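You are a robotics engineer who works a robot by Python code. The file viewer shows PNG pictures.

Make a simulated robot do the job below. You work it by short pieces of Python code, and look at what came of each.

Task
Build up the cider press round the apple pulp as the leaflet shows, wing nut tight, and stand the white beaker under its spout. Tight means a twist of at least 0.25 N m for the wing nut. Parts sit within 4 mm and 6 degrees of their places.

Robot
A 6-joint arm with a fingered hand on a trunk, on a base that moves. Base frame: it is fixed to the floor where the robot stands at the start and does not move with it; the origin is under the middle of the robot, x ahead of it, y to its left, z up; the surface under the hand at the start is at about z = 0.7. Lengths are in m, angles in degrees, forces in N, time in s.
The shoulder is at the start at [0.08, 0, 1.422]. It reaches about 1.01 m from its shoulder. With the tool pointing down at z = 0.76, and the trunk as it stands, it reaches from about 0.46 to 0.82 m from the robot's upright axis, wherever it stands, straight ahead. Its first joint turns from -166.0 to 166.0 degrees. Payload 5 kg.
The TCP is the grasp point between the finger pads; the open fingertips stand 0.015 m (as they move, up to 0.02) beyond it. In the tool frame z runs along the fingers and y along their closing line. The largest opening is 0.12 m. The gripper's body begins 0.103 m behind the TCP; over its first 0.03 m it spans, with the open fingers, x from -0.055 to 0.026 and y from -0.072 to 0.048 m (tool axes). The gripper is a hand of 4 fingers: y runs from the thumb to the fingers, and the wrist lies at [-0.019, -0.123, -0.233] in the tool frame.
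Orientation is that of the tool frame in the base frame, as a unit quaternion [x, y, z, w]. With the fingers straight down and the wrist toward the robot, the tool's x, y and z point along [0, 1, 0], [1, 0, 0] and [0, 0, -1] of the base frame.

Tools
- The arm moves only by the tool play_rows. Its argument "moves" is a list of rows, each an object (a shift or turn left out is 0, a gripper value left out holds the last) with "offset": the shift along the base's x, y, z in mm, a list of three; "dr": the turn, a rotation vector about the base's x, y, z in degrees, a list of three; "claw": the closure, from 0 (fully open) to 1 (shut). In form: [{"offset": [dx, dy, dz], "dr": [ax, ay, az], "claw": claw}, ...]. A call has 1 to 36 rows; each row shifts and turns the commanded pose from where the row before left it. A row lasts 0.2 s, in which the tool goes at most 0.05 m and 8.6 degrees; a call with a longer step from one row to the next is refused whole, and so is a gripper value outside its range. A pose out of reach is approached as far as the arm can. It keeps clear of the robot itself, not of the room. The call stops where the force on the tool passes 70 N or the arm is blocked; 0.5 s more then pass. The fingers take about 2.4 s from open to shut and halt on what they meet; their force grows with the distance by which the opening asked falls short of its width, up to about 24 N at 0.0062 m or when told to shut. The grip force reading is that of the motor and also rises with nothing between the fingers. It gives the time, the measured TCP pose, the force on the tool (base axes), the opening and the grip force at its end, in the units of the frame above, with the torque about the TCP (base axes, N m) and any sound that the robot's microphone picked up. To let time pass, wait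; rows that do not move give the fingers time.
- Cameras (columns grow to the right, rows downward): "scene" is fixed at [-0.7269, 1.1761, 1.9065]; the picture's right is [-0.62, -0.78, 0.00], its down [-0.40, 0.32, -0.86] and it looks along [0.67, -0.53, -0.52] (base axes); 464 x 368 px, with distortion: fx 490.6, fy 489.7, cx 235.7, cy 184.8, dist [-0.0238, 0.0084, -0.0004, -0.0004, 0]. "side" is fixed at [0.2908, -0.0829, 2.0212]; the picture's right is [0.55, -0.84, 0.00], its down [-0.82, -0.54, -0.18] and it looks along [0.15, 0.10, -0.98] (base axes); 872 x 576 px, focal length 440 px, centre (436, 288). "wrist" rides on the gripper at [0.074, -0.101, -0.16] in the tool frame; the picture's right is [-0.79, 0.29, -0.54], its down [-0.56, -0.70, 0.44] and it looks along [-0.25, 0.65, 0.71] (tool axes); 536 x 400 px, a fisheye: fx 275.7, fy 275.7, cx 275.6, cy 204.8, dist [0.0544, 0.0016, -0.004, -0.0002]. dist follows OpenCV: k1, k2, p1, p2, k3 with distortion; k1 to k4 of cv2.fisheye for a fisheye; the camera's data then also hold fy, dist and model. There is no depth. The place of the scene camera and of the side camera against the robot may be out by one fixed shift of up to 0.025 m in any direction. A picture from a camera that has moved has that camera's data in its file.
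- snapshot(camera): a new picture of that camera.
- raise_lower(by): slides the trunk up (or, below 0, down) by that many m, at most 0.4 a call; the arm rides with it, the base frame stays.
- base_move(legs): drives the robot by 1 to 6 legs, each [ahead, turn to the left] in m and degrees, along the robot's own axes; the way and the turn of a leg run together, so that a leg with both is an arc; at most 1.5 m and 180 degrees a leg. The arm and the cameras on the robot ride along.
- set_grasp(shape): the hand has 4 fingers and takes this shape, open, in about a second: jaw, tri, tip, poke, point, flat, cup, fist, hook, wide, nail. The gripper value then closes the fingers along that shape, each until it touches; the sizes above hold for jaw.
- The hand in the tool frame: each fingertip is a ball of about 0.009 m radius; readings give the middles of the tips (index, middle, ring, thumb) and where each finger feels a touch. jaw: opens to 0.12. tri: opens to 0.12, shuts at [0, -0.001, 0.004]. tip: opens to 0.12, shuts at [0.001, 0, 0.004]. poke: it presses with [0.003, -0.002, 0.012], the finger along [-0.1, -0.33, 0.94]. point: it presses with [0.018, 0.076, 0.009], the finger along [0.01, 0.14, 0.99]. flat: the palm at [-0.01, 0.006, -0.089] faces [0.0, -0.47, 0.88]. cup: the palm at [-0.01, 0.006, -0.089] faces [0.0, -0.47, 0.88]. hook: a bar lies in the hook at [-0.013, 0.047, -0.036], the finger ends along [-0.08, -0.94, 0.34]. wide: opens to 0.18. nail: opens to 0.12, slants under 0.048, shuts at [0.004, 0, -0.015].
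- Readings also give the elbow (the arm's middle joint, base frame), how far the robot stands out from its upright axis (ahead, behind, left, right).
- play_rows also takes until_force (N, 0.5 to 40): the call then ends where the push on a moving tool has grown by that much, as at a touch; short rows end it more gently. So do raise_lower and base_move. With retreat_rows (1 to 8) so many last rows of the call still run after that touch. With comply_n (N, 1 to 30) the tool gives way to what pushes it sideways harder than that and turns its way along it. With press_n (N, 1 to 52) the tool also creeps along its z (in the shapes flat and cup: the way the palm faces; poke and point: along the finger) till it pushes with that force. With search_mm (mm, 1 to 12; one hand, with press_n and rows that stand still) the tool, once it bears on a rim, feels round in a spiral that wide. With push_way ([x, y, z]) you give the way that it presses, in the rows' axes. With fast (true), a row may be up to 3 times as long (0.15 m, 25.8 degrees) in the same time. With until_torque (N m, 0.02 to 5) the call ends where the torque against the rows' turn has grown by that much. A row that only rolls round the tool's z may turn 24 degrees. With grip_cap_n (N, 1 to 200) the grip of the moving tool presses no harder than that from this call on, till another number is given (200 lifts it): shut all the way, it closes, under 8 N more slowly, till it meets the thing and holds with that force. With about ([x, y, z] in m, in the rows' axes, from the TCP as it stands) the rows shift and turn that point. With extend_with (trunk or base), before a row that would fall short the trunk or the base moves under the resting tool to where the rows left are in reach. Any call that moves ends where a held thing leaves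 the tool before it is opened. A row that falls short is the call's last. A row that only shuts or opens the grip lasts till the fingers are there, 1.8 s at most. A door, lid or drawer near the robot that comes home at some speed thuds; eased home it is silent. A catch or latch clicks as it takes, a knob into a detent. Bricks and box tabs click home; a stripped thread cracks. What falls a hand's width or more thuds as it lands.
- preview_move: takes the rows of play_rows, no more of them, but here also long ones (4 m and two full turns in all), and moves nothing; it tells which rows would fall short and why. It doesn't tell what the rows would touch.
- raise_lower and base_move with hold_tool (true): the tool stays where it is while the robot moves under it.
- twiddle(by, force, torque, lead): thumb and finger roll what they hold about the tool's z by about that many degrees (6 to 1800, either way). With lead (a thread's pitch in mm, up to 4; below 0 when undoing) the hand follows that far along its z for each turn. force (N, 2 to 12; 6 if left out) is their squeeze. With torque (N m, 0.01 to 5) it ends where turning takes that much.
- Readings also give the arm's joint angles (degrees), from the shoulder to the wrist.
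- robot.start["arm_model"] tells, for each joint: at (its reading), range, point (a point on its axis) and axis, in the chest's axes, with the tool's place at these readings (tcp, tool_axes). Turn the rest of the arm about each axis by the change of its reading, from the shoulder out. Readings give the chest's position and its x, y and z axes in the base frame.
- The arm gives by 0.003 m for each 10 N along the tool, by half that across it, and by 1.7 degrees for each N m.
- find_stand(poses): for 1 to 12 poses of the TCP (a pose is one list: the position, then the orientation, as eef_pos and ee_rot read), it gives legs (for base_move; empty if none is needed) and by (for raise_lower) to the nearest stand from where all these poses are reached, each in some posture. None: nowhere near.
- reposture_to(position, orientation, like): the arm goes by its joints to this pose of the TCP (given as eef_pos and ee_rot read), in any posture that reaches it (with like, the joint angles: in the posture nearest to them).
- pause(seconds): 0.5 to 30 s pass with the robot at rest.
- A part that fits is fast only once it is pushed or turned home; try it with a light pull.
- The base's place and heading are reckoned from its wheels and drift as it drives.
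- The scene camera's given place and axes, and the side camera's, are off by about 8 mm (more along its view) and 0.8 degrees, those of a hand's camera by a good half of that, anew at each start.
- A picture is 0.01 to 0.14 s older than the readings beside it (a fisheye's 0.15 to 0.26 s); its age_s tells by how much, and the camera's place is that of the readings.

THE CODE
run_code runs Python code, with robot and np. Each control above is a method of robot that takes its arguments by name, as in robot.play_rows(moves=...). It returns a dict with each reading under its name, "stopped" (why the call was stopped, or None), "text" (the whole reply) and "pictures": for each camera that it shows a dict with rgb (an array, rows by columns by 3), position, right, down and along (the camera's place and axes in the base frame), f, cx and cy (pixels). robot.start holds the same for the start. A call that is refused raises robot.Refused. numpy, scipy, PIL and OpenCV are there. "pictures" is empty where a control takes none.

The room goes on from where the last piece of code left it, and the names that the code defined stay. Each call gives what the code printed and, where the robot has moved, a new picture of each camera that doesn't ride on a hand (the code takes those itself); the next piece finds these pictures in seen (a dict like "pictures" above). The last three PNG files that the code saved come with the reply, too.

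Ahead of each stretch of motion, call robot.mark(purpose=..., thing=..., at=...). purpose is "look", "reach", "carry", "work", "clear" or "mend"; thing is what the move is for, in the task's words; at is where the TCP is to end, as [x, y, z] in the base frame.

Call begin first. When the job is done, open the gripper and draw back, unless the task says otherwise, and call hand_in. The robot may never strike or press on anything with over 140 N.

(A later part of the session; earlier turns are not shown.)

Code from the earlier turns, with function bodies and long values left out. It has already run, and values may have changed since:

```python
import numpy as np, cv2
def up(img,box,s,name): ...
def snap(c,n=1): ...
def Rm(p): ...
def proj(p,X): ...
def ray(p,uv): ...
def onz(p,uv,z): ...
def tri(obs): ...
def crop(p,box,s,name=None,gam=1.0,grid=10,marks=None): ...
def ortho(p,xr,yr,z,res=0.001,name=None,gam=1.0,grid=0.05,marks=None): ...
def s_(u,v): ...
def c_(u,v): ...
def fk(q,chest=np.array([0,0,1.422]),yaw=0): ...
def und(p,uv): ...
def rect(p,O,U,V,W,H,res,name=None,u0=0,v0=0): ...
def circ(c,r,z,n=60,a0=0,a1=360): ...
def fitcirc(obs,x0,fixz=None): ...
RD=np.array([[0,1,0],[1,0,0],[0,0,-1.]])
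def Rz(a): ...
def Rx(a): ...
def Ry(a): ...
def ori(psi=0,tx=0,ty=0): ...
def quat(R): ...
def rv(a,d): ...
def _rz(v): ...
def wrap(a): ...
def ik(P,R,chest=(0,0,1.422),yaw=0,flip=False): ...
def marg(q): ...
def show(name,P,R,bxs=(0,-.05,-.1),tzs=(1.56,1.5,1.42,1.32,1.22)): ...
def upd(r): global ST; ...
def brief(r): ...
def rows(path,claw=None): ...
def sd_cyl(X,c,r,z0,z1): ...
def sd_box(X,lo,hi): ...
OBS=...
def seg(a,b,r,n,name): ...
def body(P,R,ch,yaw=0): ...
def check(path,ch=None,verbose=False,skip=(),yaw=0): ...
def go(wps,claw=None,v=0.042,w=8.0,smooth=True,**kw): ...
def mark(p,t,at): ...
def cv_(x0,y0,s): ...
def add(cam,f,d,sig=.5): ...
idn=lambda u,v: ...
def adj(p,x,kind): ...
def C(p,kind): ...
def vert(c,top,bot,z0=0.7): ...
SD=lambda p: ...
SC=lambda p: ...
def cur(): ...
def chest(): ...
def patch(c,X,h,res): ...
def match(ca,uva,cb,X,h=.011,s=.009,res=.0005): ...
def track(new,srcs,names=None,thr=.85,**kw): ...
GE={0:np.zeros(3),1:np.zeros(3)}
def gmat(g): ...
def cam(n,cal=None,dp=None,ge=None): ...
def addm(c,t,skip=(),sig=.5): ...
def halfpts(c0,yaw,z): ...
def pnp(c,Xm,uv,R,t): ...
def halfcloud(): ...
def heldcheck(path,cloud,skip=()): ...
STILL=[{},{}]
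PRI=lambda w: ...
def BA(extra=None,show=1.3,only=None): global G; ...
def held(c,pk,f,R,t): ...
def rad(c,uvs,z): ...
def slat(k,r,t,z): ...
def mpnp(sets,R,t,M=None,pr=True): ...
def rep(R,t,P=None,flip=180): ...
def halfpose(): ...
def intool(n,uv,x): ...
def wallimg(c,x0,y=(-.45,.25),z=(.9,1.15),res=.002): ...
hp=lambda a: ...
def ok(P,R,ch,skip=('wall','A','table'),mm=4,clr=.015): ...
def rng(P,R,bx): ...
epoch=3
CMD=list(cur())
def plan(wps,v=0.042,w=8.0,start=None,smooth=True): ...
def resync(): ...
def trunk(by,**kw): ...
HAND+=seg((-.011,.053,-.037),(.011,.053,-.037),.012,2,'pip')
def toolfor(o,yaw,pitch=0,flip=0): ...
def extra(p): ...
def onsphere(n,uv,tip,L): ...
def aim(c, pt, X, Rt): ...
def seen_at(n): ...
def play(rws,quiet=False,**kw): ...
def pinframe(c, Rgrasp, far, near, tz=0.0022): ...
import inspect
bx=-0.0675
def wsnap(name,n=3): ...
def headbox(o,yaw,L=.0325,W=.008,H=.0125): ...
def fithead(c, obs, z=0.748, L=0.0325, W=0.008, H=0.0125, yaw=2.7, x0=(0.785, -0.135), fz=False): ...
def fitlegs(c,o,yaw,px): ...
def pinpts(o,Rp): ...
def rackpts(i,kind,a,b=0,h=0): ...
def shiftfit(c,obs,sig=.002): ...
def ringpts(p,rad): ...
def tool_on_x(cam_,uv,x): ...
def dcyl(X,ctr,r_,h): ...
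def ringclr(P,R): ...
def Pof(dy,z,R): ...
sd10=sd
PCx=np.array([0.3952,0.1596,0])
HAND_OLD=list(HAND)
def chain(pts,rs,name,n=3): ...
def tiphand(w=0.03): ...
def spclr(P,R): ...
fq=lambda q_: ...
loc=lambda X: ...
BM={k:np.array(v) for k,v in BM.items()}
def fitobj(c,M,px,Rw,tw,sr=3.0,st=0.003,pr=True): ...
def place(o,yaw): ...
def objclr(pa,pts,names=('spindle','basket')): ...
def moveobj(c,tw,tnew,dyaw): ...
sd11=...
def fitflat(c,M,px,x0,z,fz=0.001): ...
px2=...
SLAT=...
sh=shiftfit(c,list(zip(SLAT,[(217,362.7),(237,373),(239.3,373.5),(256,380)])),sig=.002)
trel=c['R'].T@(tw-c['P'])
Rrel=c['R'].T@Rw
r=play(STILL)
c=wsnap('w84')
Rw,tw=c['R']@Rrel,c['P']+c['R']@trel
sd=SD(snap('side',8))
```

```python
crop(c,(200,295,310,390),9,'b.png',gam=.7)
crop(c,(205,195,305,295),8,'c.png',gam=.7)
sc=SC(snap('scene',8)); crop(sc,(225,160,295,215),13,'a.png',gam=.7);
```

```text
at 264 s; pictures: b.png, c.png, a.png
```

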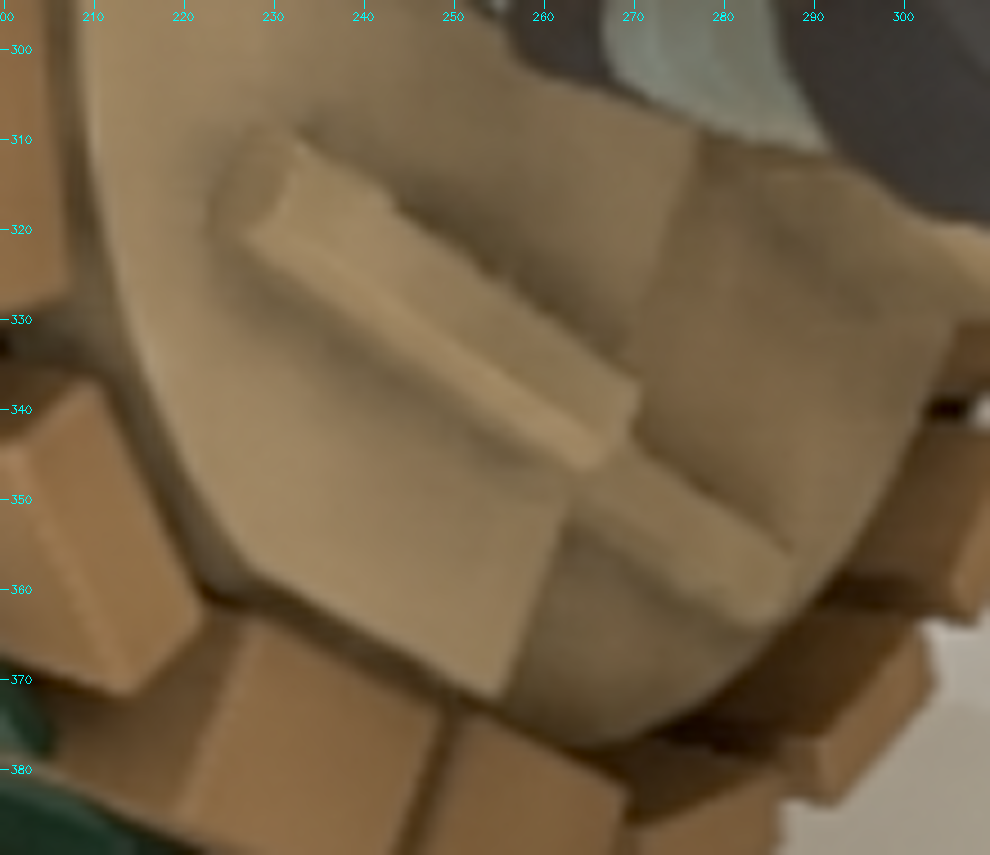

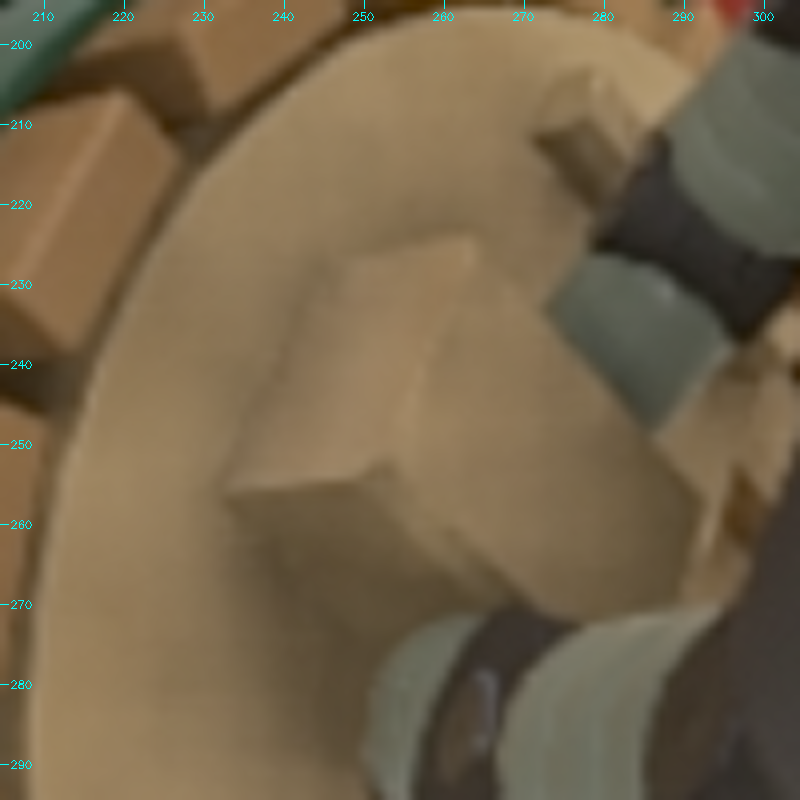

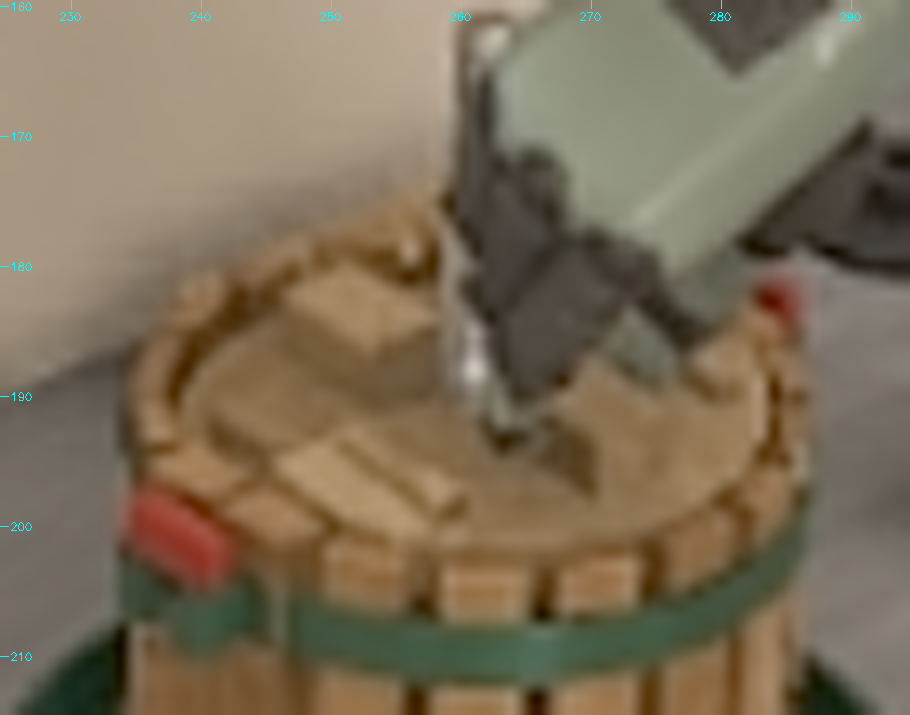

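```python
px2=dict(L=(255,372),fL=(227.5,357.5),hbFL=(232.5,256.3),hbFR=(245.3,227.5),hFR=(263.8,223.5),hNR=(292,256.5),rbL=(222.7,320),rbR=(271.3,211.3),rtLo=(266.5,346.3),rtLi=(271,337.5))
Rw,tw=fitobj(c,BM,px2,Rw,tw,sr=6)
sh=shiftfit(c,list(zip(SLAT,[(227.3,363),(248.8,373),(251,373.3),(269.3,382.5)])),sig=.002)
print(np.array([.3952,.1596,0])+sh-tw)
for n_,v in dict(Lb=(0,.075,-.018),Rb=(0,-.075,-.018),arc=(.081,0,0),arcb=(.081,0,-.018)).items(): print(n_,tw+Rw@v-sh)
```

```text
pos [0.3928 0.163  0.984 ] rpy [  -0.58    3.2  -179.2 ] res [-0.6 -0.3  0.6  0.6 -0.9 -0.3 -0.5  0.2  0.9  0.3  1.2 -0.1 -0.7 -0.1 -0.4  0.7  0.8 -0.4 -0.3 -0.7]
[-0.0002  0.0038  0.0011] [ 0.2 -0.6 -0.7  0.   0.9  0.8 -0.6 -0. ]
[ 0.0021  0.0004 -0.9829]
Lb [0.3952 0.0844 0.9642]
Rb [0.393  0.2344 0.9657]
arc [0.3122 0.158  0.9784]
arcb [0.3132 0.1582 0.9604]
at 264 s; pictures: none, as the robot has not moved
```

```python
r=play([{'offset':[-1.4,-0.3,0.8],'dr':[0,0,0.7]}]+[{'offset':[0,0,-3]}]*6,until_force=6)
r=play(STILL)
c=wsnap('w85'); print(c['P'],c['Pr'],r['ft_force'],r['wrist_torque'])
crop(c,(170,170,350,400),4,'b.png',gam=.8)
sd=SD(snap('side',8))
ortho(sd,(0.28,0.51),(0.04,0.28),0.969,0.0003,'a.png',gam=.8,grid=0.02);
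```

```text
t 265.1 stop: None P [0.3525 0.1582 0.9875] zax [ 0.4199  0.0135 -0.9075] yax [-0.0389  0.9992 -0.0032] F [0.7, -0.4, 2.8] T [0.01, 0.07, -0.01] w 0.023 g 10.9 chest 1.4982
    touch: [[0.0015, 0.0147, 0.0042], -, -, [-0.0006, -0.014, 0.0035]]
    joint angles: [-6.6, -13.3, 0.0, 129.0, 34.9, -88.4, -86.4]
    joints allow a turn about the tool's z of: [0.0, -40.0]
    off cmd mm [ 0.3 -1.4  4.8] deg [ 0.2 -0.   0.2]
t 265.6 stop: None P [0.3523 0.1581 0.9873] zax [ 0.4199  0.0135 -0.9075] yax [-0.0389  0.9992 -0.0032] F [0.7, -0.9, 3.8] T [0.02, 0.02, -0.03] w 0.0231 g 11.0 chest 1.4981
    mean force: [0.0, 0.13, 4.03]
    touch: [[0.0003, 0.0144, 0.0042], -, -, [0.0, -0.0128, 0.0046]]
    joint angles: [-6.5, -13.4, 0.0, 128.9, 34.9, -88.3, -86.5]
    joints allow a turn about the tool's z of: [0.0, -40.0]
    off cmd mm [ 0.1 -1.5  4.6] deg [ 0.2 -0.   0.2]
[0.3517 0.1601 0.9858] [0.3523 0.1581 0.9873] [0.7, -0.9, 3.8] [0.02, 0.02, -0.03]
at 266 s; pictures: scene, side, b.png, a.png
```

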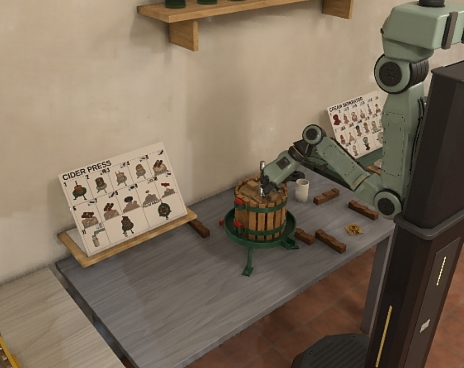

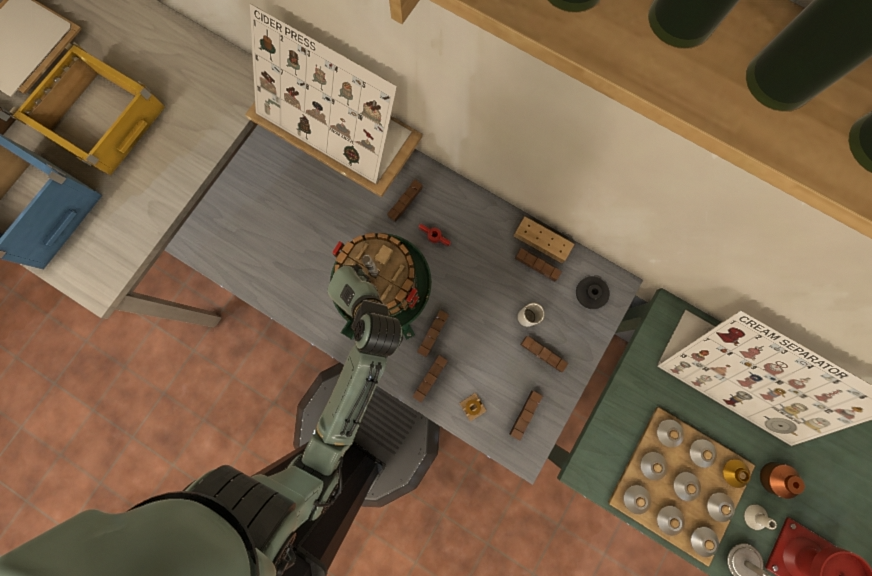

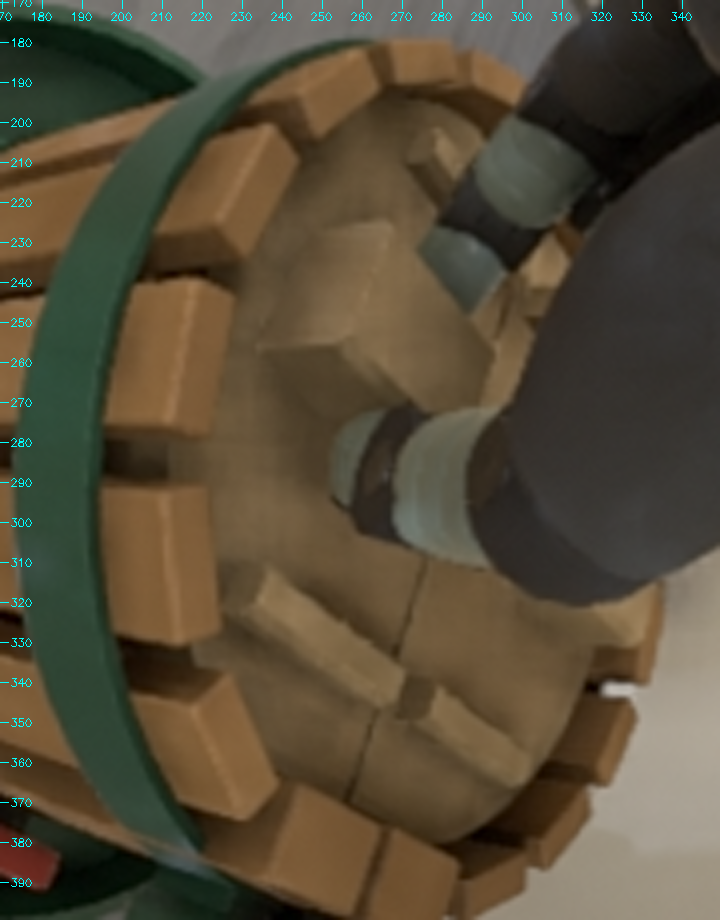

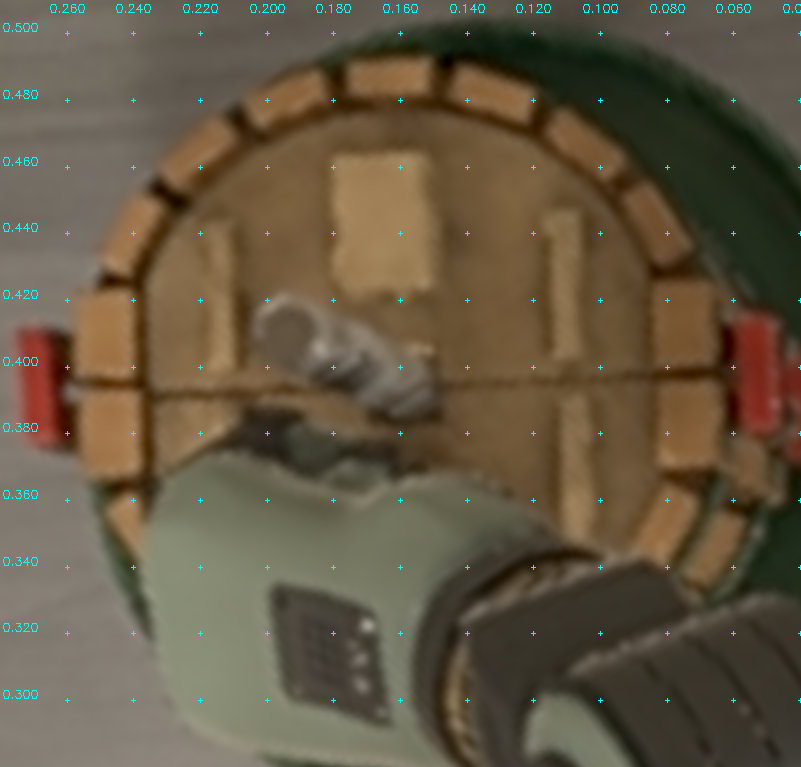

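```python
ortho(sd11,(0.16,0.48),(-0.44,0.04),0.730,0.0005,'a.png',gam=.8,grid=0.02)
ortho(sd,(0.56,0.80),(0.04,0.38),0.730,0.0004,'b.png',gam=.8,grid=0.02)
ortho(sd,(0.44,0.80),(-0.44,-0.06),0.730,0.0004,'c.png',gam=.8,grid=0.02);
```

```text
at 266 s; pictures: a.png, b.png, c.png
```

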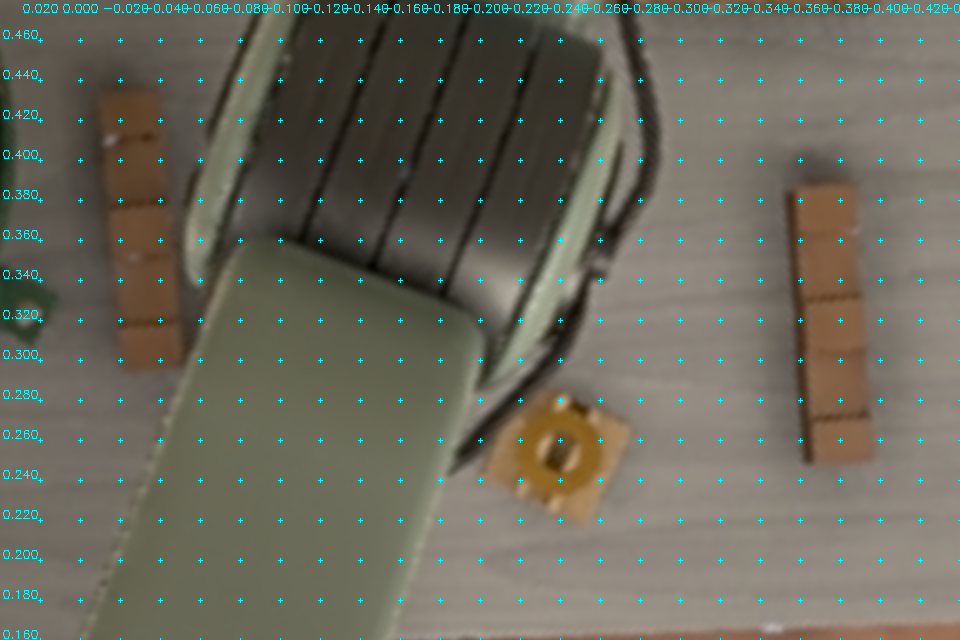

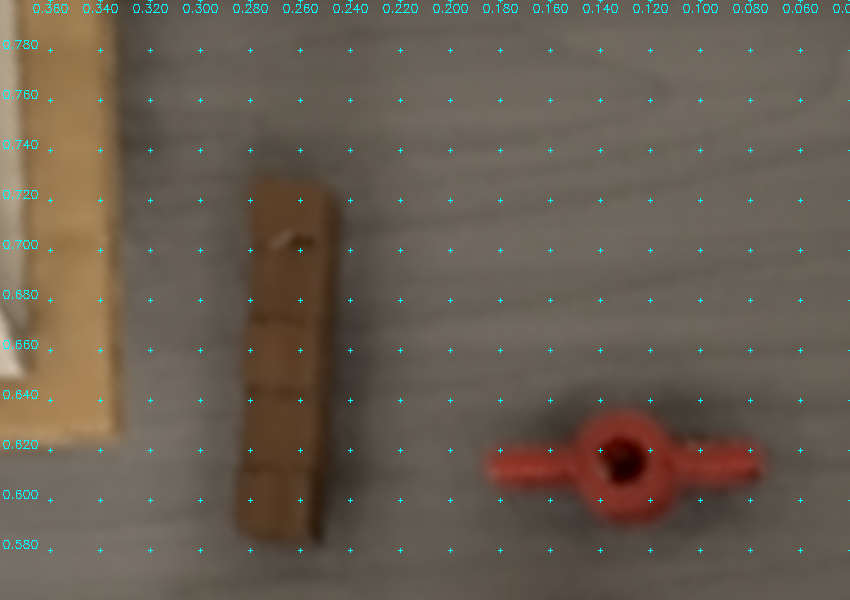

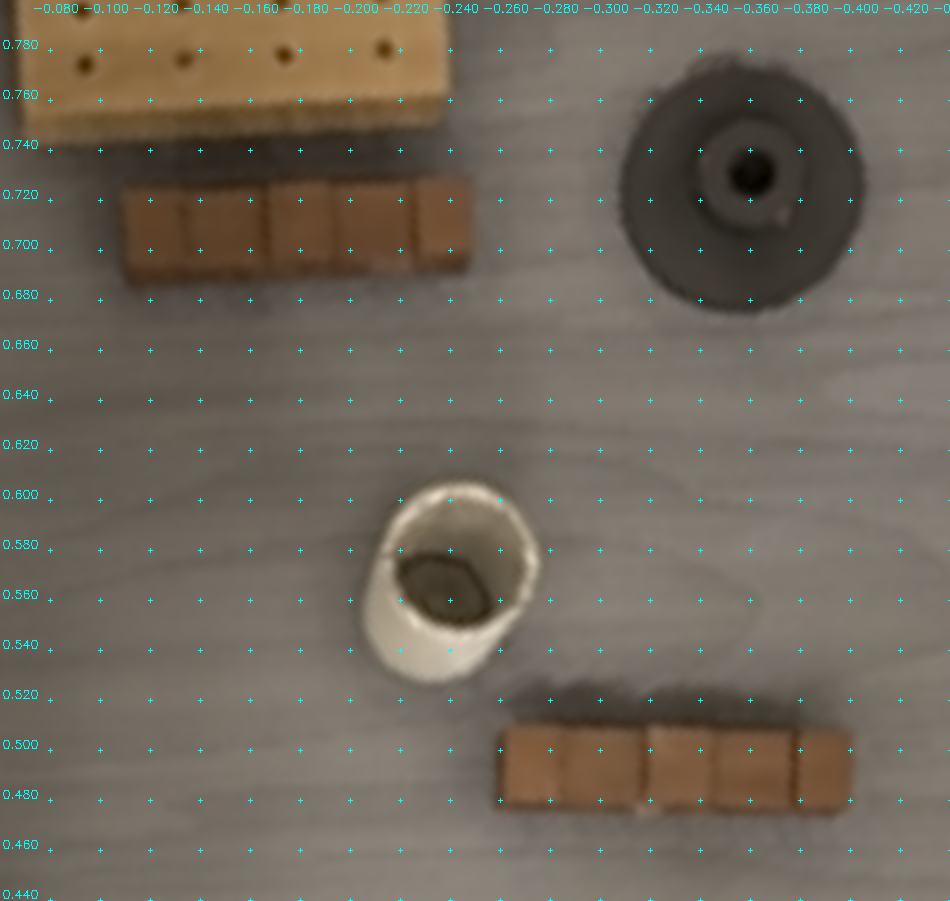

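```python
ortho(sd10,(0.16,0.46),(-0.28,0.04),0.730,0.0004,'a.png',gam=.8,grid=0.02)
KB=dict(K1=(0.7105,-0.179,92),K2=(0.492,-0.331,88.7),K3=(0.319,-0.377,3.9),K4=(0.366,-0.0305,4.5),K5=(0.255,-0.088,3),K6=(0.6585,0.269,-2.7))
for n_,(x,y,yw) in KB.items():
    print(n_)
    for ps in([yw] if abs(yw)<45 else [yw,yw-180]):
        print('  end  psi %.0f'%ps,[(ty,rng((x,y,0.722),ori(ps,0,ty),bx)) for ty in(-30,-15,0,12)])
    for ps in([yw-90] if abs(yw)>45 else [yw+90,yw-90]):
        print('  side psi %.0f'%ps,[(ty,rng((x,y,0.722),ori(ps,0,ty),bx)) for ty in(-15,0,12)])
print('place')
for n_,(dx,dy,z,ps) in dict(L1R=(0,-.03,.99,1.7),L1L=(0,.03,.99,1.7),L2F=(-.03,0,1.016,91.7),L2B=(.03,0,1.016,91.7),L2Fs=(-.03,-.04,1.016,1.7),L2Bs=(.03,-.04,1.016,1.7),L3R=(0,-.03,1.042,1.7),L3L=(0,.03,1.042,1.7)).items():
    print(n_,[(ty,rng(PCx+[dx,dy,z+.04],ori(ps,0,ty),bx)) for ty in(-30,-15,0,12)])
```

```text
K1
  end  psi 92 [(-30, '1.00-1.24'), (-15, '1.00-1.12'), (0, '   --    '), (12, '   --    ')]
  end  psi -88 [(-30, '   --    '), (-15, '1.00-1.06'), (0, '1.12-1.26'), (12, '1.16-1.34')]
  side psi 2 [(-15, '1.00-1.40'), (0, '1.00-1.38'), (12, '1.00-1.34')]
K2
  end  psi 89 [(-30, '1.22-1.38'), (-15, '1.26-1.34'), (0, '1.26-1.28'), (12, '   --    ')]
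  end  psi -91 [(-30, '1.20-1.34'), (-15, '1.16-1.44'), (0, '1.10-1.50'), (12, '1.06-1.52')]
  side psi -1 [(-15, '1.02-1.54'), (0, '1.04-1.50'), (12, '1.04-1.46')]
K3
  end  psi 4 [(-30, '1.02-1.56'), (-15, '1.10-1.56'), (0, '1.14-1.54'), (12, '1.18-1.50')]
  side psi 94 [(-15, '1.38-1.42'), (0, '1.38-1.40'), (12, '   --    ')]
  side psi -86 [(-15, '1.14-1.56'), (0, '1.10-1.56'), (12, '1.08-1.56')]
K4
  end  psi 4 [(-30, '1.16-1.56'), (-15, '1.18-1.56'), (0, '1.18-1.56'), (12, '1.14-1.56')]
  side psi 94 [(-15, '1.30-1.56'), (0, '1.36-1.56'), (12, '1.40-1.52')]
  side psi -86 [(-15, '   --    '), (0, '   --    '), (12, '   --    ')]
K5
  end  psi 3 [(-30, '   --    '), (-15, '   --    '), (0, '1.56-1.56'), (12, '1.20-1.56')]
  side psi 93 [(-15, '1.38-1.56'), (0, '1.42-1.56'), (12, '1.46-1.56')]
  side psi -87 [(-15, '   --    '), (0, '1.52-1.56'), (12, '   --    ')]
K6
  end  psi -3 [(-30, '   --    '), (-15, '   --    '), (0, '   --    '), (12, '   --    ')]
  side psi 87 [(-15, '   --    '), (0, '   --    '), (12, '   --    ')]
  side psi -93 [(-15, '   --    '), (0, '   --    '), (12, '   --    ')]
place
L1R [(-30, '1.44-1.56'), (-15, '1.42-1.56'), (0, '1.42-1.56'), (12, '1.44-1.56')]
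L1L [(-30, '1.46-1.56'), (-15, '1.44-1.56'), (0, '1.42-1.56'), (12, '1.40-1.56')]
L2F [(-30, '1.46-1.56'), (-15, '1.50-1.56'), (0, '1.56-1.56'), (12, '   --    ')]
L2B [(-30, '1.40-1.56'), (-15, '1.48-1.56'), (0, '1.56-1.56'), (12, '   --    ')]
L2Fs [(-30, '1.48-1.56'), (-15, '1.46-1.56'), (0, '1.50-1.56'), (12, '1.50-1.54')]
L2Bs [(-30, '1.44-1.56'), (-15, '1.44-1.56'), (0, '1.44-1.56'), (12, '1.42-1.56')]
L3R [(-30, '1.48-1.56'), (-15, '1.48-1.56'), (0, '1.48-1.56'), (12, '1.48-1.56')]
L3L [(-30, '1.50-1.56'), (-15, '1.50-1.56'), (0, '1.46-1.56'), (12, '1.44-1.56')]
at 266 s; pictures: a.png
```

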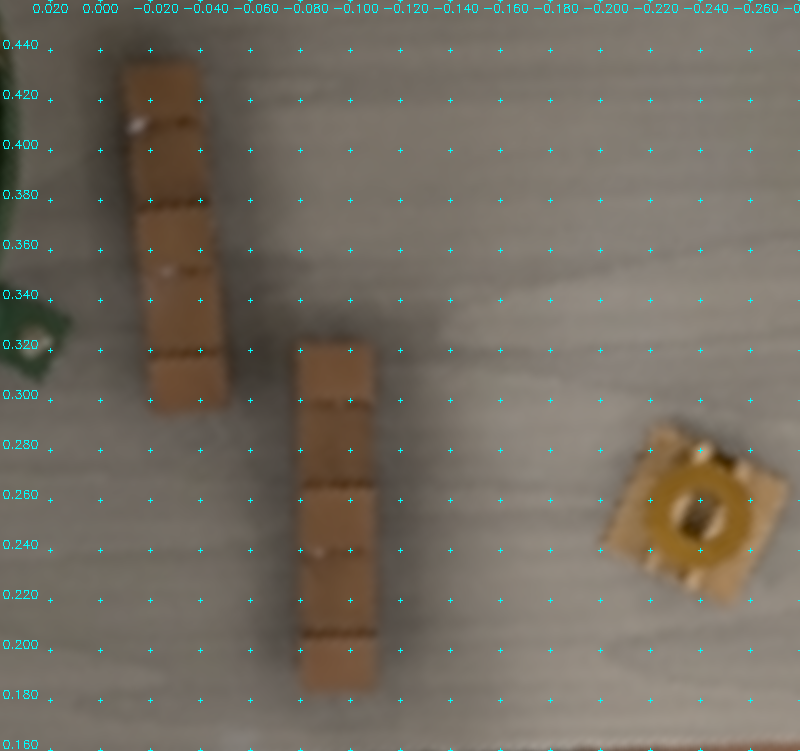

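```python
KB['K5']=(0.2535,-0.095,0.4)
def widehand(w=0.14):
    h=w/2; zt=np.interp(w,[0,.12,.18],[.005,.004,-.018])
    F=[]
    for nm_,x,dz in(('index',.008,0),('middle',-.014,0.001),('ring',-.036,-.004)):
        pip=(x+.001,min(.009+h+.012,.04+h*.66),-.037+(zt-.004)*.6)
        F+=chain([(x,.009+h,zt+dz),(x,.009+h+.007,zt+dz-.018),pip,(x+.002,.035,-.088)],[.009,.0095,.011,.012],nm_)
    F+=chain([(0,-.009-h,zt-.002),(.001,-.013-h,zt-.021),(.004,-.04-h*.45,-.056),(.008,-.04,-.11)],[.009,.011,.014,.021],'thumb')
    return [x for x in HAND_OLD if x[2]!='pip']+F
def why(P,R,ch,yaw=0,skip=('table','A')):
    q_,S_=body(np.array(P),R,np.array(ch),yaw)
    if q_ is None: return None
    X=np.array([s[0] for s in S_]);rr_=np.array([s[1] for s in S_]);out={}
    for n_,f in OBS.items():
        if n_ in skip: continue
        d=f(X)-rr_;i=d.argmin()
        if d[i]<.025: out[n_]=(round(d[i]*1000),S_[i][2])
    return round(marg(q_)),round(q_[3]),out
HAND[:]=widehand(0.155)
print(list(OBS))
for ty in(-30,-15,0,12):
    for z in(1.3,1.36,1.42,1.48):
        print(ty,z,why((0.6585,0.269,0.72),ori(-2.7,0,ty),(bx,0,z)))
```

```text
['spindle', 'pulp', 'tray', 'wall', 'shelf', 'leaflet', 'table', 'beaker', 'basket']
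-30 1.3 (25, 27, {'pulp': (-5, 'fore'), 'leaflet': (-50, 'thumb'), 'basket': (-38, 'fore')})
-30 1.36 None
-30 1.42 None
-30 1.48 None
-15 1.3 (49, 52, {'spindle': (5, 'fore'), 'pulp': (-45, 'fore'), 'leaflet': (-28, 'thumb'), 'basket': (-74, 'fore')})
-15 1.36 (32, 34, {'spindle': (3, 'fore'), 'pulp': (-5, 'fore'), 'leaflet': (-28, 'thumb'), 'basket': (-35, 'fore')})
-15 1.42 None
-15 1.48 None
0 1.3 (53, 63, {'spindle': (-29, 'fore'), 'pulp': (-58, 'fore'), 'leaflet': (0, 'thumb'), 'basket': (-86, 'fore')})
0 1.36 (48, 50, {'spindle': (-28, 'fore'), 'pulp': (-29, 'fore'), 'leaflet': (0, 'thumb'), 'basket': (-58, 'fore')})
0 1.42 (23, 25, {'spindle': (-31, 'fore'), 'pulp': (-3, 'fore'), 'leaflet': (0, 'thumb'), 'basket': (-40, 'fore')})
0 1.48 None
12 1.3 (58, 68, {'spindle': (-47, 'fore'), 'pulp': (-69, 'fore'), 'leaflet': (20, 'index'), 'basket': (-98, 'fore')})
12 1.36 (53, 55, {'spindle': (-47, 'fore'), 'pulp': (-45, 'fore'), 'leaflet': (20, 'index'), 'basket': (-74, 'fore')})
12 1.42 (34, 36, {'spindle': (-50, 'fore'), 'pulp': (-26, 'fore'), 'leaflet': (20, 'index'), 'basket': (-55, 'fore')})
12 1.48 None
at 266 s; pictures: none, as the robot has not moved
```

```python
HAND[:]=widehand(0.05)
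print({k:np.round(v,4) if not isinstance(v,tuple) else v for k,v in GE.items()} if isinstance(GE,dict) else GE, epoch)
def best(P,R,bx_,by_=0,yaw=0,skip=('table','A','wall')):
    out=[]
    for z in np.arange(1.1,1.565,.02):
        q_,S_=body(np.array(P),R,np.array((bx_,by_,z)),yaw)
        if q_ is None or q_[3]<22 or marg(q_)<4: continue
        X=np.array([s[0] for s in S_]);rr_=np.array([s[1] for s in S_])
        m=min(((f(X)-rr_).min(),n_) for n_,f in OBS.items() if n_ not in skip)
        out.append((round(m[0]*1000),m[1],round(z,2),round(marg(q_))))
    return max(out) if out else None
for bx_ in(-0.0675,0,0.05,0.1,0.15):
    print(bx_)
    for off,ty in((0.04,0),(0.03,12),(0.02,20),(0.04,-10),(0.0,30)):
        print('   ',off,ty,best((0.6585+off,0.267,0.722),ori(87.3,0,ty),bx_))
```

```text
{0: array([0., 0., 0.]), 1: array([ 0.0018,  0.0014, -0.0034]), 2: array([-0.0018,  0.0046, -0.0052]), 3: array([-0.0012,  0.0035, -0.0034])} 3
-0.0675
    0.04 0 (-54, 'basket', np.float64(1.16), 27)
    0.03 12 None
    0.02 20 None
    0.04 -10 (-45, 'basket', np.float64(1.26), 29)
    0.0 30 None
0
    0.04 0 (-24, 'leaflet', np.float64(1.32), 26)
    0.03 12 (-24, 'leaflet', np.float64(1.24), 24)
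    0.02 20 (-27, 'basket', np.float64(1.18), 23)
    0.04 -10 (-25, 'leaflet', np.float64(1.38), 27)
    0.0 30 (-55, 'basket', np.float64(1.1), 10)
0.05
    0.04 0 (-24, 'leaflet', np.float64(1.4), 22)
    0.03 12 (-24, 'leaflet', np.float64(1.32), 31)
    0.02 20 (-24, 'leaflet', np.float64(1.28), 27)
    0.04 -10 (-25, 'leaflet', np.float64(1.44), 28)
    0.0 30 (-23, 'leaflet', np.float64(1.24), 20)
0.1
    0.04 0 (-24, 'leaflet', np.float64(1.46), 21)
    0.03 12 (-24, 'leaflet', np.float64(1.4), 27)
    0.02 20 (-24, 'leaflet', np.float64(1.36), 28)
    0.04 -10 (-25, 'leaflet', np.float64(1.48), 35)
    0.0 30 (-23, 'leaflet', np.float64(1.32), 24)
0.15
    0.04 0 (-24, 'leaflet', np.float64(1.5), 28)
    0.03 12 (-24, 'leaflet', np.float64(1.46), 25)
    0.02 20 (-24, 'leaflet', np.float64(1.42), 30)
    0.04 -10 (-25, 'leaflet', np.float64(1.54), 21)
    0.0 30 (-23, 'leaflet', np.float64(1.38), 28)
at 266 s; pictures: none, as the robot has not moved
```

```python
c54,c63,c59=seen_at('w54'),seen_at('w63'),seen_at('w53')
crop(c54,(165,20,295,160),7,'a.png',gam=.8)
crop(c63,(180,100,290,230),7,'b.png',gam=.8)
crop(sd,(365,120,435,230),9,'c.png',gam=.8);
```

```text
at 266 s; pictures: a.png, b.png, c.png
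```

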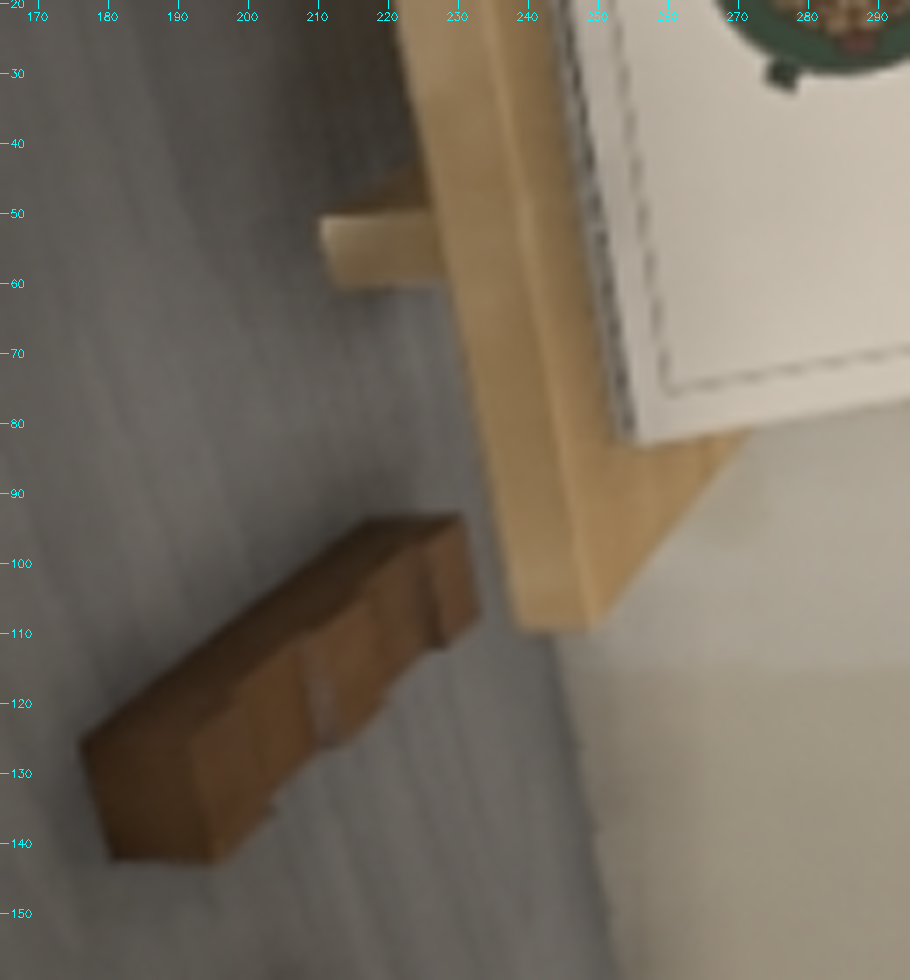

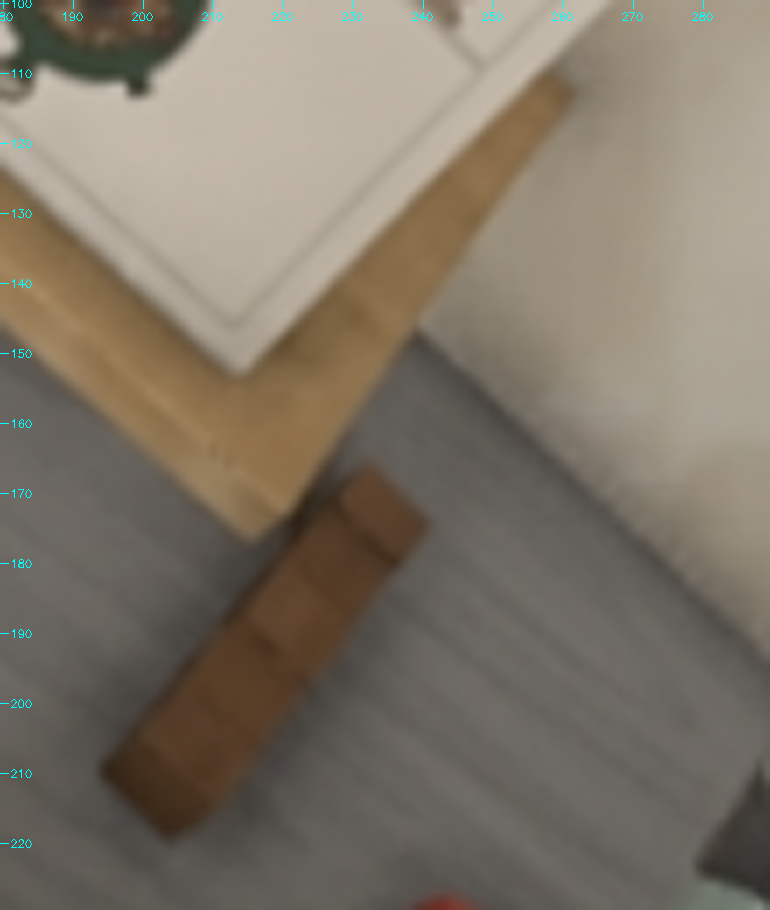

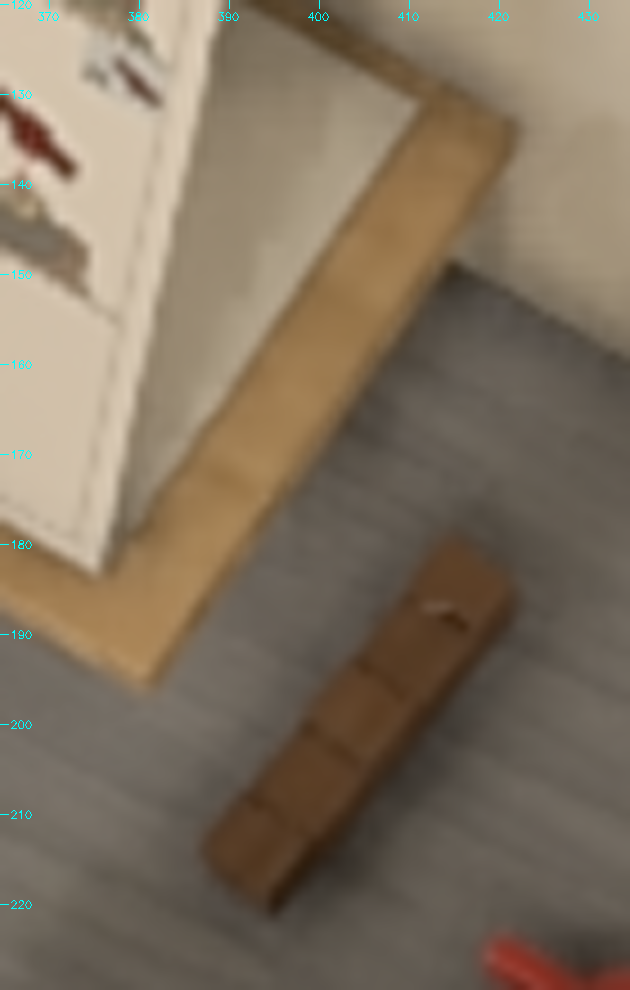

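```python
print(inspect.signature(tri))
def tri2(obs):
    A=np.zeros((3,3));b=np.zeros(3)
    for cm,uv in obs:
        d=ray(cm,uv)[0]; d=d/np.linalg.norm(d); M_=np.eye(3)-np.outer(d,d); A+=M_; b+=M_@cm['position']
    X=np.linalg.solve(A,b); return X,[np.round(proj(cm,X[None])[0]-uv,1).tolist() for cm,uv in obs]
print('ledge bottom',tri2([(c54,(238.5,110)),(c63,(215.5,177.3)),(sd,(381.3,197))]))
print('ledge top',tri2([(c54,(249.3,109.8)),(c63,(220.3,173.3))]))
print('ledge back',tri2([(c63,(261.7,112.5)),(sd,(422.3,133.5))]))
print('K6 near bottom R',tri2([(c54,(180.7,142.7)),(c63,(204,220)),(sd,(395,221))]))
print('K6 far top L',tri2([(c54,(230.8,92.8)),(c63,(232.3,165.7)),(sd,(414.7,178.5))]))
print('K6 far top R',tri2([(c54,(233.3,107.3)),(c63,(241.3,174.3))]))
print('K6 near bottom L',tri2([(c54,(176,125.3)),(c63,(193.7,209.3))]))
```

```text
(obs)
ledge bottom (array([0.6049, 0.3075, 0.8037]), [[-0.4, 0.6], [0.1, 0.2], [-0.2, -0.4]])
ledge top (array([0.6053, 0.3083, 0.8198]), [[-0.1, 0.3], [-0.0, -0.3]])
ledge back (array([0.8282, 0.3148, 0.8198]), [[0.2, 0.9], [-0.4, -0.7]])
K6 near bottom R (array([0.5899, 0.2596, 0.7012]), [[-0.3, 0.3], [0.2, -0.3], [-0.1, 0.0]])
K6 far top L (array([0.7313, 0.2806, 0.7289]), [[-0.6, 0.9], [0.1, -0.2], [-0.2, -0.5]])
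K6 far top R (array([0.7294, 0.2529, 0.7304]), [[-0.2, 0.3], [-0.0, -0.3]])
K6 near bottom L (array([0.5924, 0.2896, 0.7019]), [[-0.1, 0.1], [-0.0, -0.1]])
at 266 s; pictures: none, as the robot has not moved
```

```python
def sdbox(X,ctr,half,yaw=0):
    d=np.abs((X-np.array(ctr))@Rz(yaw))-np.array(half); return np.linalg.norm(np.maximum(d,0),axis=1)+np.minimum(d.max(1),0)
OBS['ledge']=lambda X: sdbox(X,np.array([0.605,0.3078,0.8115])+Rz(1.7)@[.115,.25,0],(.115,.25,.0085),1.7)
def _leaf(X):
    a=np.maximum.reduce([0.335-X[:,1],(0.62+0.58*(X[:,2]-.827)-X[:,0])*.865,X[:,2]-1.09,0.82-X[:,2]]); return a
OBS['leaflet']=_leaf
KB['K6']=(0.6608,0.2707,-3.2)
HAND[:]=widehand(0.045)
for bx_ in(-0.0675,0,0.05,0.1):
    print(bx_)
    for tx in(0,-10,-18):
        print('  tx',tx,[(off,ty,best((0.6608+off,0.269,0.722),Rz(86.8)@RD@Ry(ty)@Rx(tx),bx_)) for off,ty in((0.04,0),(0.03,12))])
```

```text
-0.0675
  tx 0 [(0.04, 0, (-49, 'basket', np.float64(1.16), 25)), (0.03, 12, None)]
  tx -10 [(0.04, 0, (-47, 'basket', np.float64(1.16), 26)), (0.03, 12, None)]
  tx -18 [(0.04, 0, (-32, 'basket', np.float64(1.16), 23)), (0.03, 12, None)]
0
  tx 0 [(0.04, 0, (-8, 'basket', np.float64(1.32), 24)), (0.03, 12, (-12, 'basket', np.float64(1.24), 22))]
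  tx -10 [(0.04, 0, (-19, 'basket', np.float64(1.3), 30)), (0.03, 12, (-22, 'basket', np.float64(1.24), 26))]
  tx -18 [(0.04, 0, (-3, 'basket', np.float64(1.3), 21)), (0.03, 12, (-15, 'basket', np.float64(1.24), 24))]
0.05
  tx 0 [(0.04, 0, (-8, 'ledge', np.float64(1.4), 20)), (0.03, 12, (-6, 'ledge', np.float64(1.32), 30))]
  tx -10 [(0.04, 0, (4, 'basket', np.float64(1.38), 27)), (0.03, 12, (-3, 'basket', np.float64(1.32), 30))]
  tx -18 [(0.04, 0, (1, 'basket', np.float64(1.36), 29)), (0.03, 12, (3, 'basket', np.float64(1.32), 26))]
0.1
  tx 0 [(0.04, 0, (-8, 'ledge', np.float64(1.44), 33)), (0.03, 12, (-6, 'ledge', np.float64(1.4), 26))]
  tx -10 [(0.04, 0, (5, 'ledge', np.float64(1.44), 25)), (0.03, 12, (6, 'ledge', np.float64(1.4), 22))]
  tx -18 [(0.04, 0, (14, 'ledge', np.float64(1.42), 27)), (0.03, 12, (15, 'ledge', np.float64(1.38), 28))]
at 266 s; pictures: none, as the robot has not moved
```

```python
HAND[:]=tiphand(0.04)
Rk=ori(0.4,0,15); Pa=np.array([0.2535,-0.092,0.80])
st=(CMD[0]+[0,0.0015,0.003],CMD[1])
wps=[(st[0]+[-0.008,0,0.036],CMD[1],0.018),(np.array([0.335,0.06,1.035]),ori(68,0,-12)),(np.array([0.31,-0.05,0.96]),ori(30,0,6)),(Pa,Rk)]
pa=plan(wps,start=st,w=8); check(pa,verbose=True)
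HAND[:]=widehand(0.18); check([(Pa,Rk),(Pa-[0,0,0.085],Rk)],verbose=True)
pv=robot.preview_move(moves=[{'offset':[0,1.5,3]}]+rows(pa)+[{'offset':[0,0,-85]}]); print(pv['text'])
```

```text
0 [0.3522 0.1611 0.9857] [ -7. -13.   0. 129.  34. -88. -86.] m18
1 [0.3512 0.1611 0.9901] [ -7. -13.   0. 130.  34. -89. -85.] m17
2 [0.3483 0.1611 1.0031] [ -7. -13.   0. 132.  34. -91. -84.] m15
3 [0.3447 0.1543 1.0174] [ -6. -13.   0. 134.  34. -93. -81.] m13
4 [0.3417 0.1333 1.0251] [ -3. -12.   0. 136.  35. -96. -77.] m11
5 [0.339  0.1044 1.0292] [  2. -12.   0. 137.  35. -99. -73.] m10
6 [0.3361 0.076  1.0308] [   8.  -12.    0.  138.   35. -102.  -69.] m9
7 [0.3324 0.0509 1.0257] [  13.  -12.    0.  137.   35. -103.  -66.] m10
8 [0.328  0.029  1.0139] [  18.  -13.    0.  136.   36. -102.  -63.] m11
9 [0.3232 0.0082 0.9997] [  23.  -14.    0.  134.   36. -101.  -61.] m13
10 [ 0.3185 -0.0126  0.9855] [  27.  -15.    0.  132.   36. -100.  -58.] m15
11 [ 0.3133 -0.0329  0.9701] [ 32. -15.   0. 129.  36. -99. -56.] m16
12 [ 0.3055 -0.0499  0.9475] [ 36. -16.   0. 126.  36. -96. -55.] m19
13 [ 0.2938 -0.062   0.9142] [ 41. -19.   0. 122.  36. -90. -55.] m25
14 [ 0.2804 -0.072   0.8762] [ 46. -21.   0. 117.  37. -85. -56.] m30
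15 [ 0.2669 -0.082   0.8381] [ 50. -22.   0. 111.  38. -79. -58.] m36
16 [ 0.2569 -0.0895  0.8095] [ 54. -22.   0. 106.  39. -75. -59.] m40
17 [ 0.2535 -0.092   0.8   ] [ 56. -22.   0. 104.  40. -74. -60.] m41
rows 17 joint margin (np.float64(9.1), 6, array([   8.,  -12.,    0.,  138.,   35., -102.,  -69.])) elbow (np.float64(0.004), np.float64(0.078), 14) {'spindle': (0.012, 'ring', 4), 'pulp': (0.023, 'index', 0), 'basket': (-0.006, 'index', 0)}
0 [ 0.2535 -0.092   0.8   ] [ 56. -22.   0. 104.  40. -74. -60.] m41
1 [ 0.2535 -0.092   0.715 ] [ 56. -18.   0.  86.  43. -64. -69.] m48
rows 1 joint margin (np.float64(40.9), 0, array([ 56., -22.,   0., 104.,  40., -74., -60.])) elbow (np.float64(0.013), np.float64(0.098), 0) {'table': (0.018, 'ring', 1)}
would fall short: row 14, 15, 16, 17, 18, 19 (row 14: the arm would meet the robot's body; short by 0.026 m and 5.0 degrees; another posture of the arm reaches the last pose; with extend_with the robot looks for a place from which the rows are in reach)
fingertips at the last pose, as now bent (base frame): [[0.274, -0.092, 0.711], [0.251, -0.123, 0.781], [0.25, -0.147, 0.782], [0.233, -0.094, 0.712]]
at 266 s; pictures: scene, side
```

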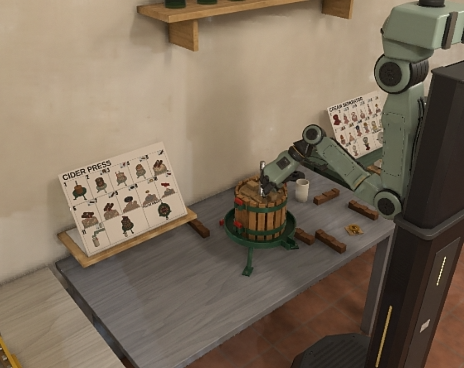

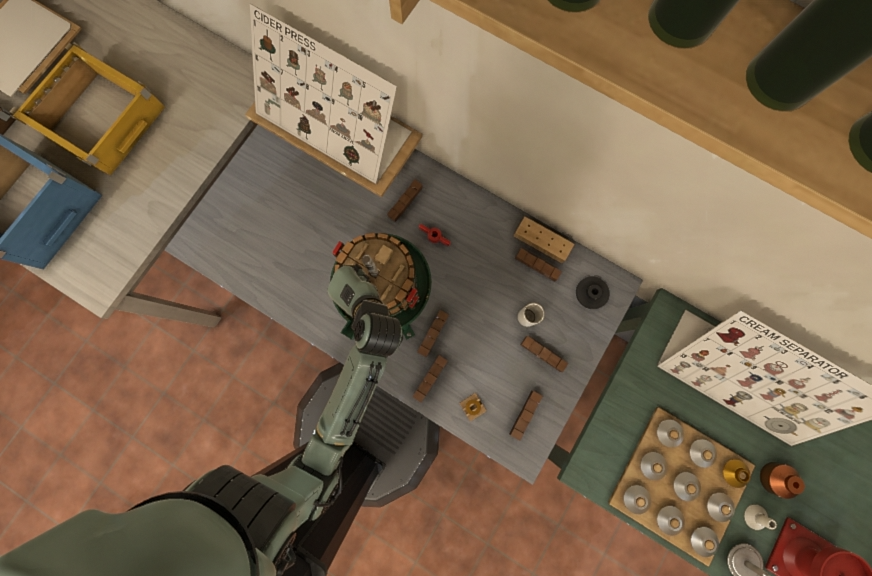

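```python
HAND[:]=tiphand(0.04)
Rk=ori(4.5,0,15); Pa=np.array([0.366,-0.030,0.80])
wps=[(st[0]+[-0.008,0,0.036],CMD[1],0.018),(np.array([0.345,0.06,1.035]),ori(68,0,-12)),(np.array([0.365,-0.04,0.97]),ori(30,0,6)),(Pa,Rk)]
pa=plan(wps,start=st,w=8); check(pa,verbose=True)
HAND[:]=widehand(0.18); check([(Pa,Rk),(Pa-[0,0,0.04],Rk),(Pa-[0,0,0.085],Rk)],verbose=True)
pv=robot.preview_move(moves=[{'offset':[0,1.5,3]}]+rows(pa)+[{'offset':[0,0,-85]}]); print(pv['text'])
```

```text
0 [0.3522 0.1611 0.9857] [ -7. -13.   0. 129.  34. -88. -86.] m18
1 [0.3512 0.1611 0.99  ] [ -7. -13.   0. 130.  34. -89. -85.] m17
2 [0.3484 0.1611 1.003 ] [ -7. -13.   0. 132.  34. -91. -84.] m15
3 [0.3454 0.1545 1.0172] [ -6. -12.   0. 134.  34. -93. -81.] m13
4 [0.3445 0.1338 1.0249] [ -3. -12.   0. 136.  35. -96. -77.] m11
5 [0.3446 0.1052 1.0291] [  2. -11.   0. 137.  35. -99. -73.] m10
6 [0.3453 0.0772 1.0311] [   7.  -11.    0.  137.   35. -102.  -69.] m10
7 [0.3472 0.053  1.0273] [  12.  -10.    0.  136.   35. -103.  -65.] m11
8 [0.3504 0.0328 1.0173] [  15.  -10.    0.  134.   35. -102.  -61.] m13
9 [0.3542 0.014  1.0051] [  19.  -10.    0.  131.   35. -101.  -58.] m14
10 [ 0.358  -0.0048  0.9929] [ 22.  -9.   0. 129.  35. -99. -54.] m16
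11 [ 0.3616 -0.0229  0.9798] [ 25.  -9.   0. 126.  34. -97. -50.] m18
12 [ 0.3643 -0.0351  0.9585] [ 27.  -9.   0. 122.  34. -94. -47.] m21
13 [ 0.3653 -0.0373  0.9237] [ 28. -11.   0. 118.  33. -87. -44.] m28
14 [ 0.3655 -0.0349  0.8825] [ 28. -13.   0. 112.  33. -78. -42.] m35
15 [ 0.3658 -0.0324  0.8412] [ 28. -14.   0. 106.  33. -70. -40.] m41
16 [ 0.3659 -0.0306  0.8103] [ 27. -15.   0. 101.  34. -63. -38.] m46
17 [ 0.366 -0.03   0.8  ] [ 27. -15.   0.  99.  34. -61. -37.] m48
rows 17 joint margin (np.float64(10.2), 6, array([   7.,  -11.,    0.,  137.,   35., -102.,  -69.])) elbow (np.float64(0.021), np.float64(0.03), 17) {'spindle': (0.009, 'ring', 4), 'pulp': (0.023, 'index', 0), 'tray': (0.039, 'index', 15), 'basket': (-0.006, 'index', 0)}
0 [ 0.366 -0.03   0.8  ] [ 27. -15.   0.  99.  34. -61. -37.] m48
1 [ 0.366 -0.03   0.76 ] [ 27. -13.   0.  90.  37. -56. -42.] m53
2 [ 0.366 -0.03   0.715] [ 27. -11.   0.  80.  40. -49. -48.] m55
rows 2 joint margin (np.float64(48.3), 0, array([ 27., -15.,   0.,  99.,  34., -61., -37.])) elbow (np.float64(0.021), np.float64(0.03), 0) {'tray': (0.047, 'index', 0), 'table': (0.018, 'ring', 2)}
every row is in reach
fingertips at the last pose, as now bent (base frame): [[0.387, -0.029, 0.711], [0.366, -0.062, 0.781], [0.366, -0.085, 0.782], [0.346, -0.033, 0.712]]
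at 266 s; pictures: scene, side
```

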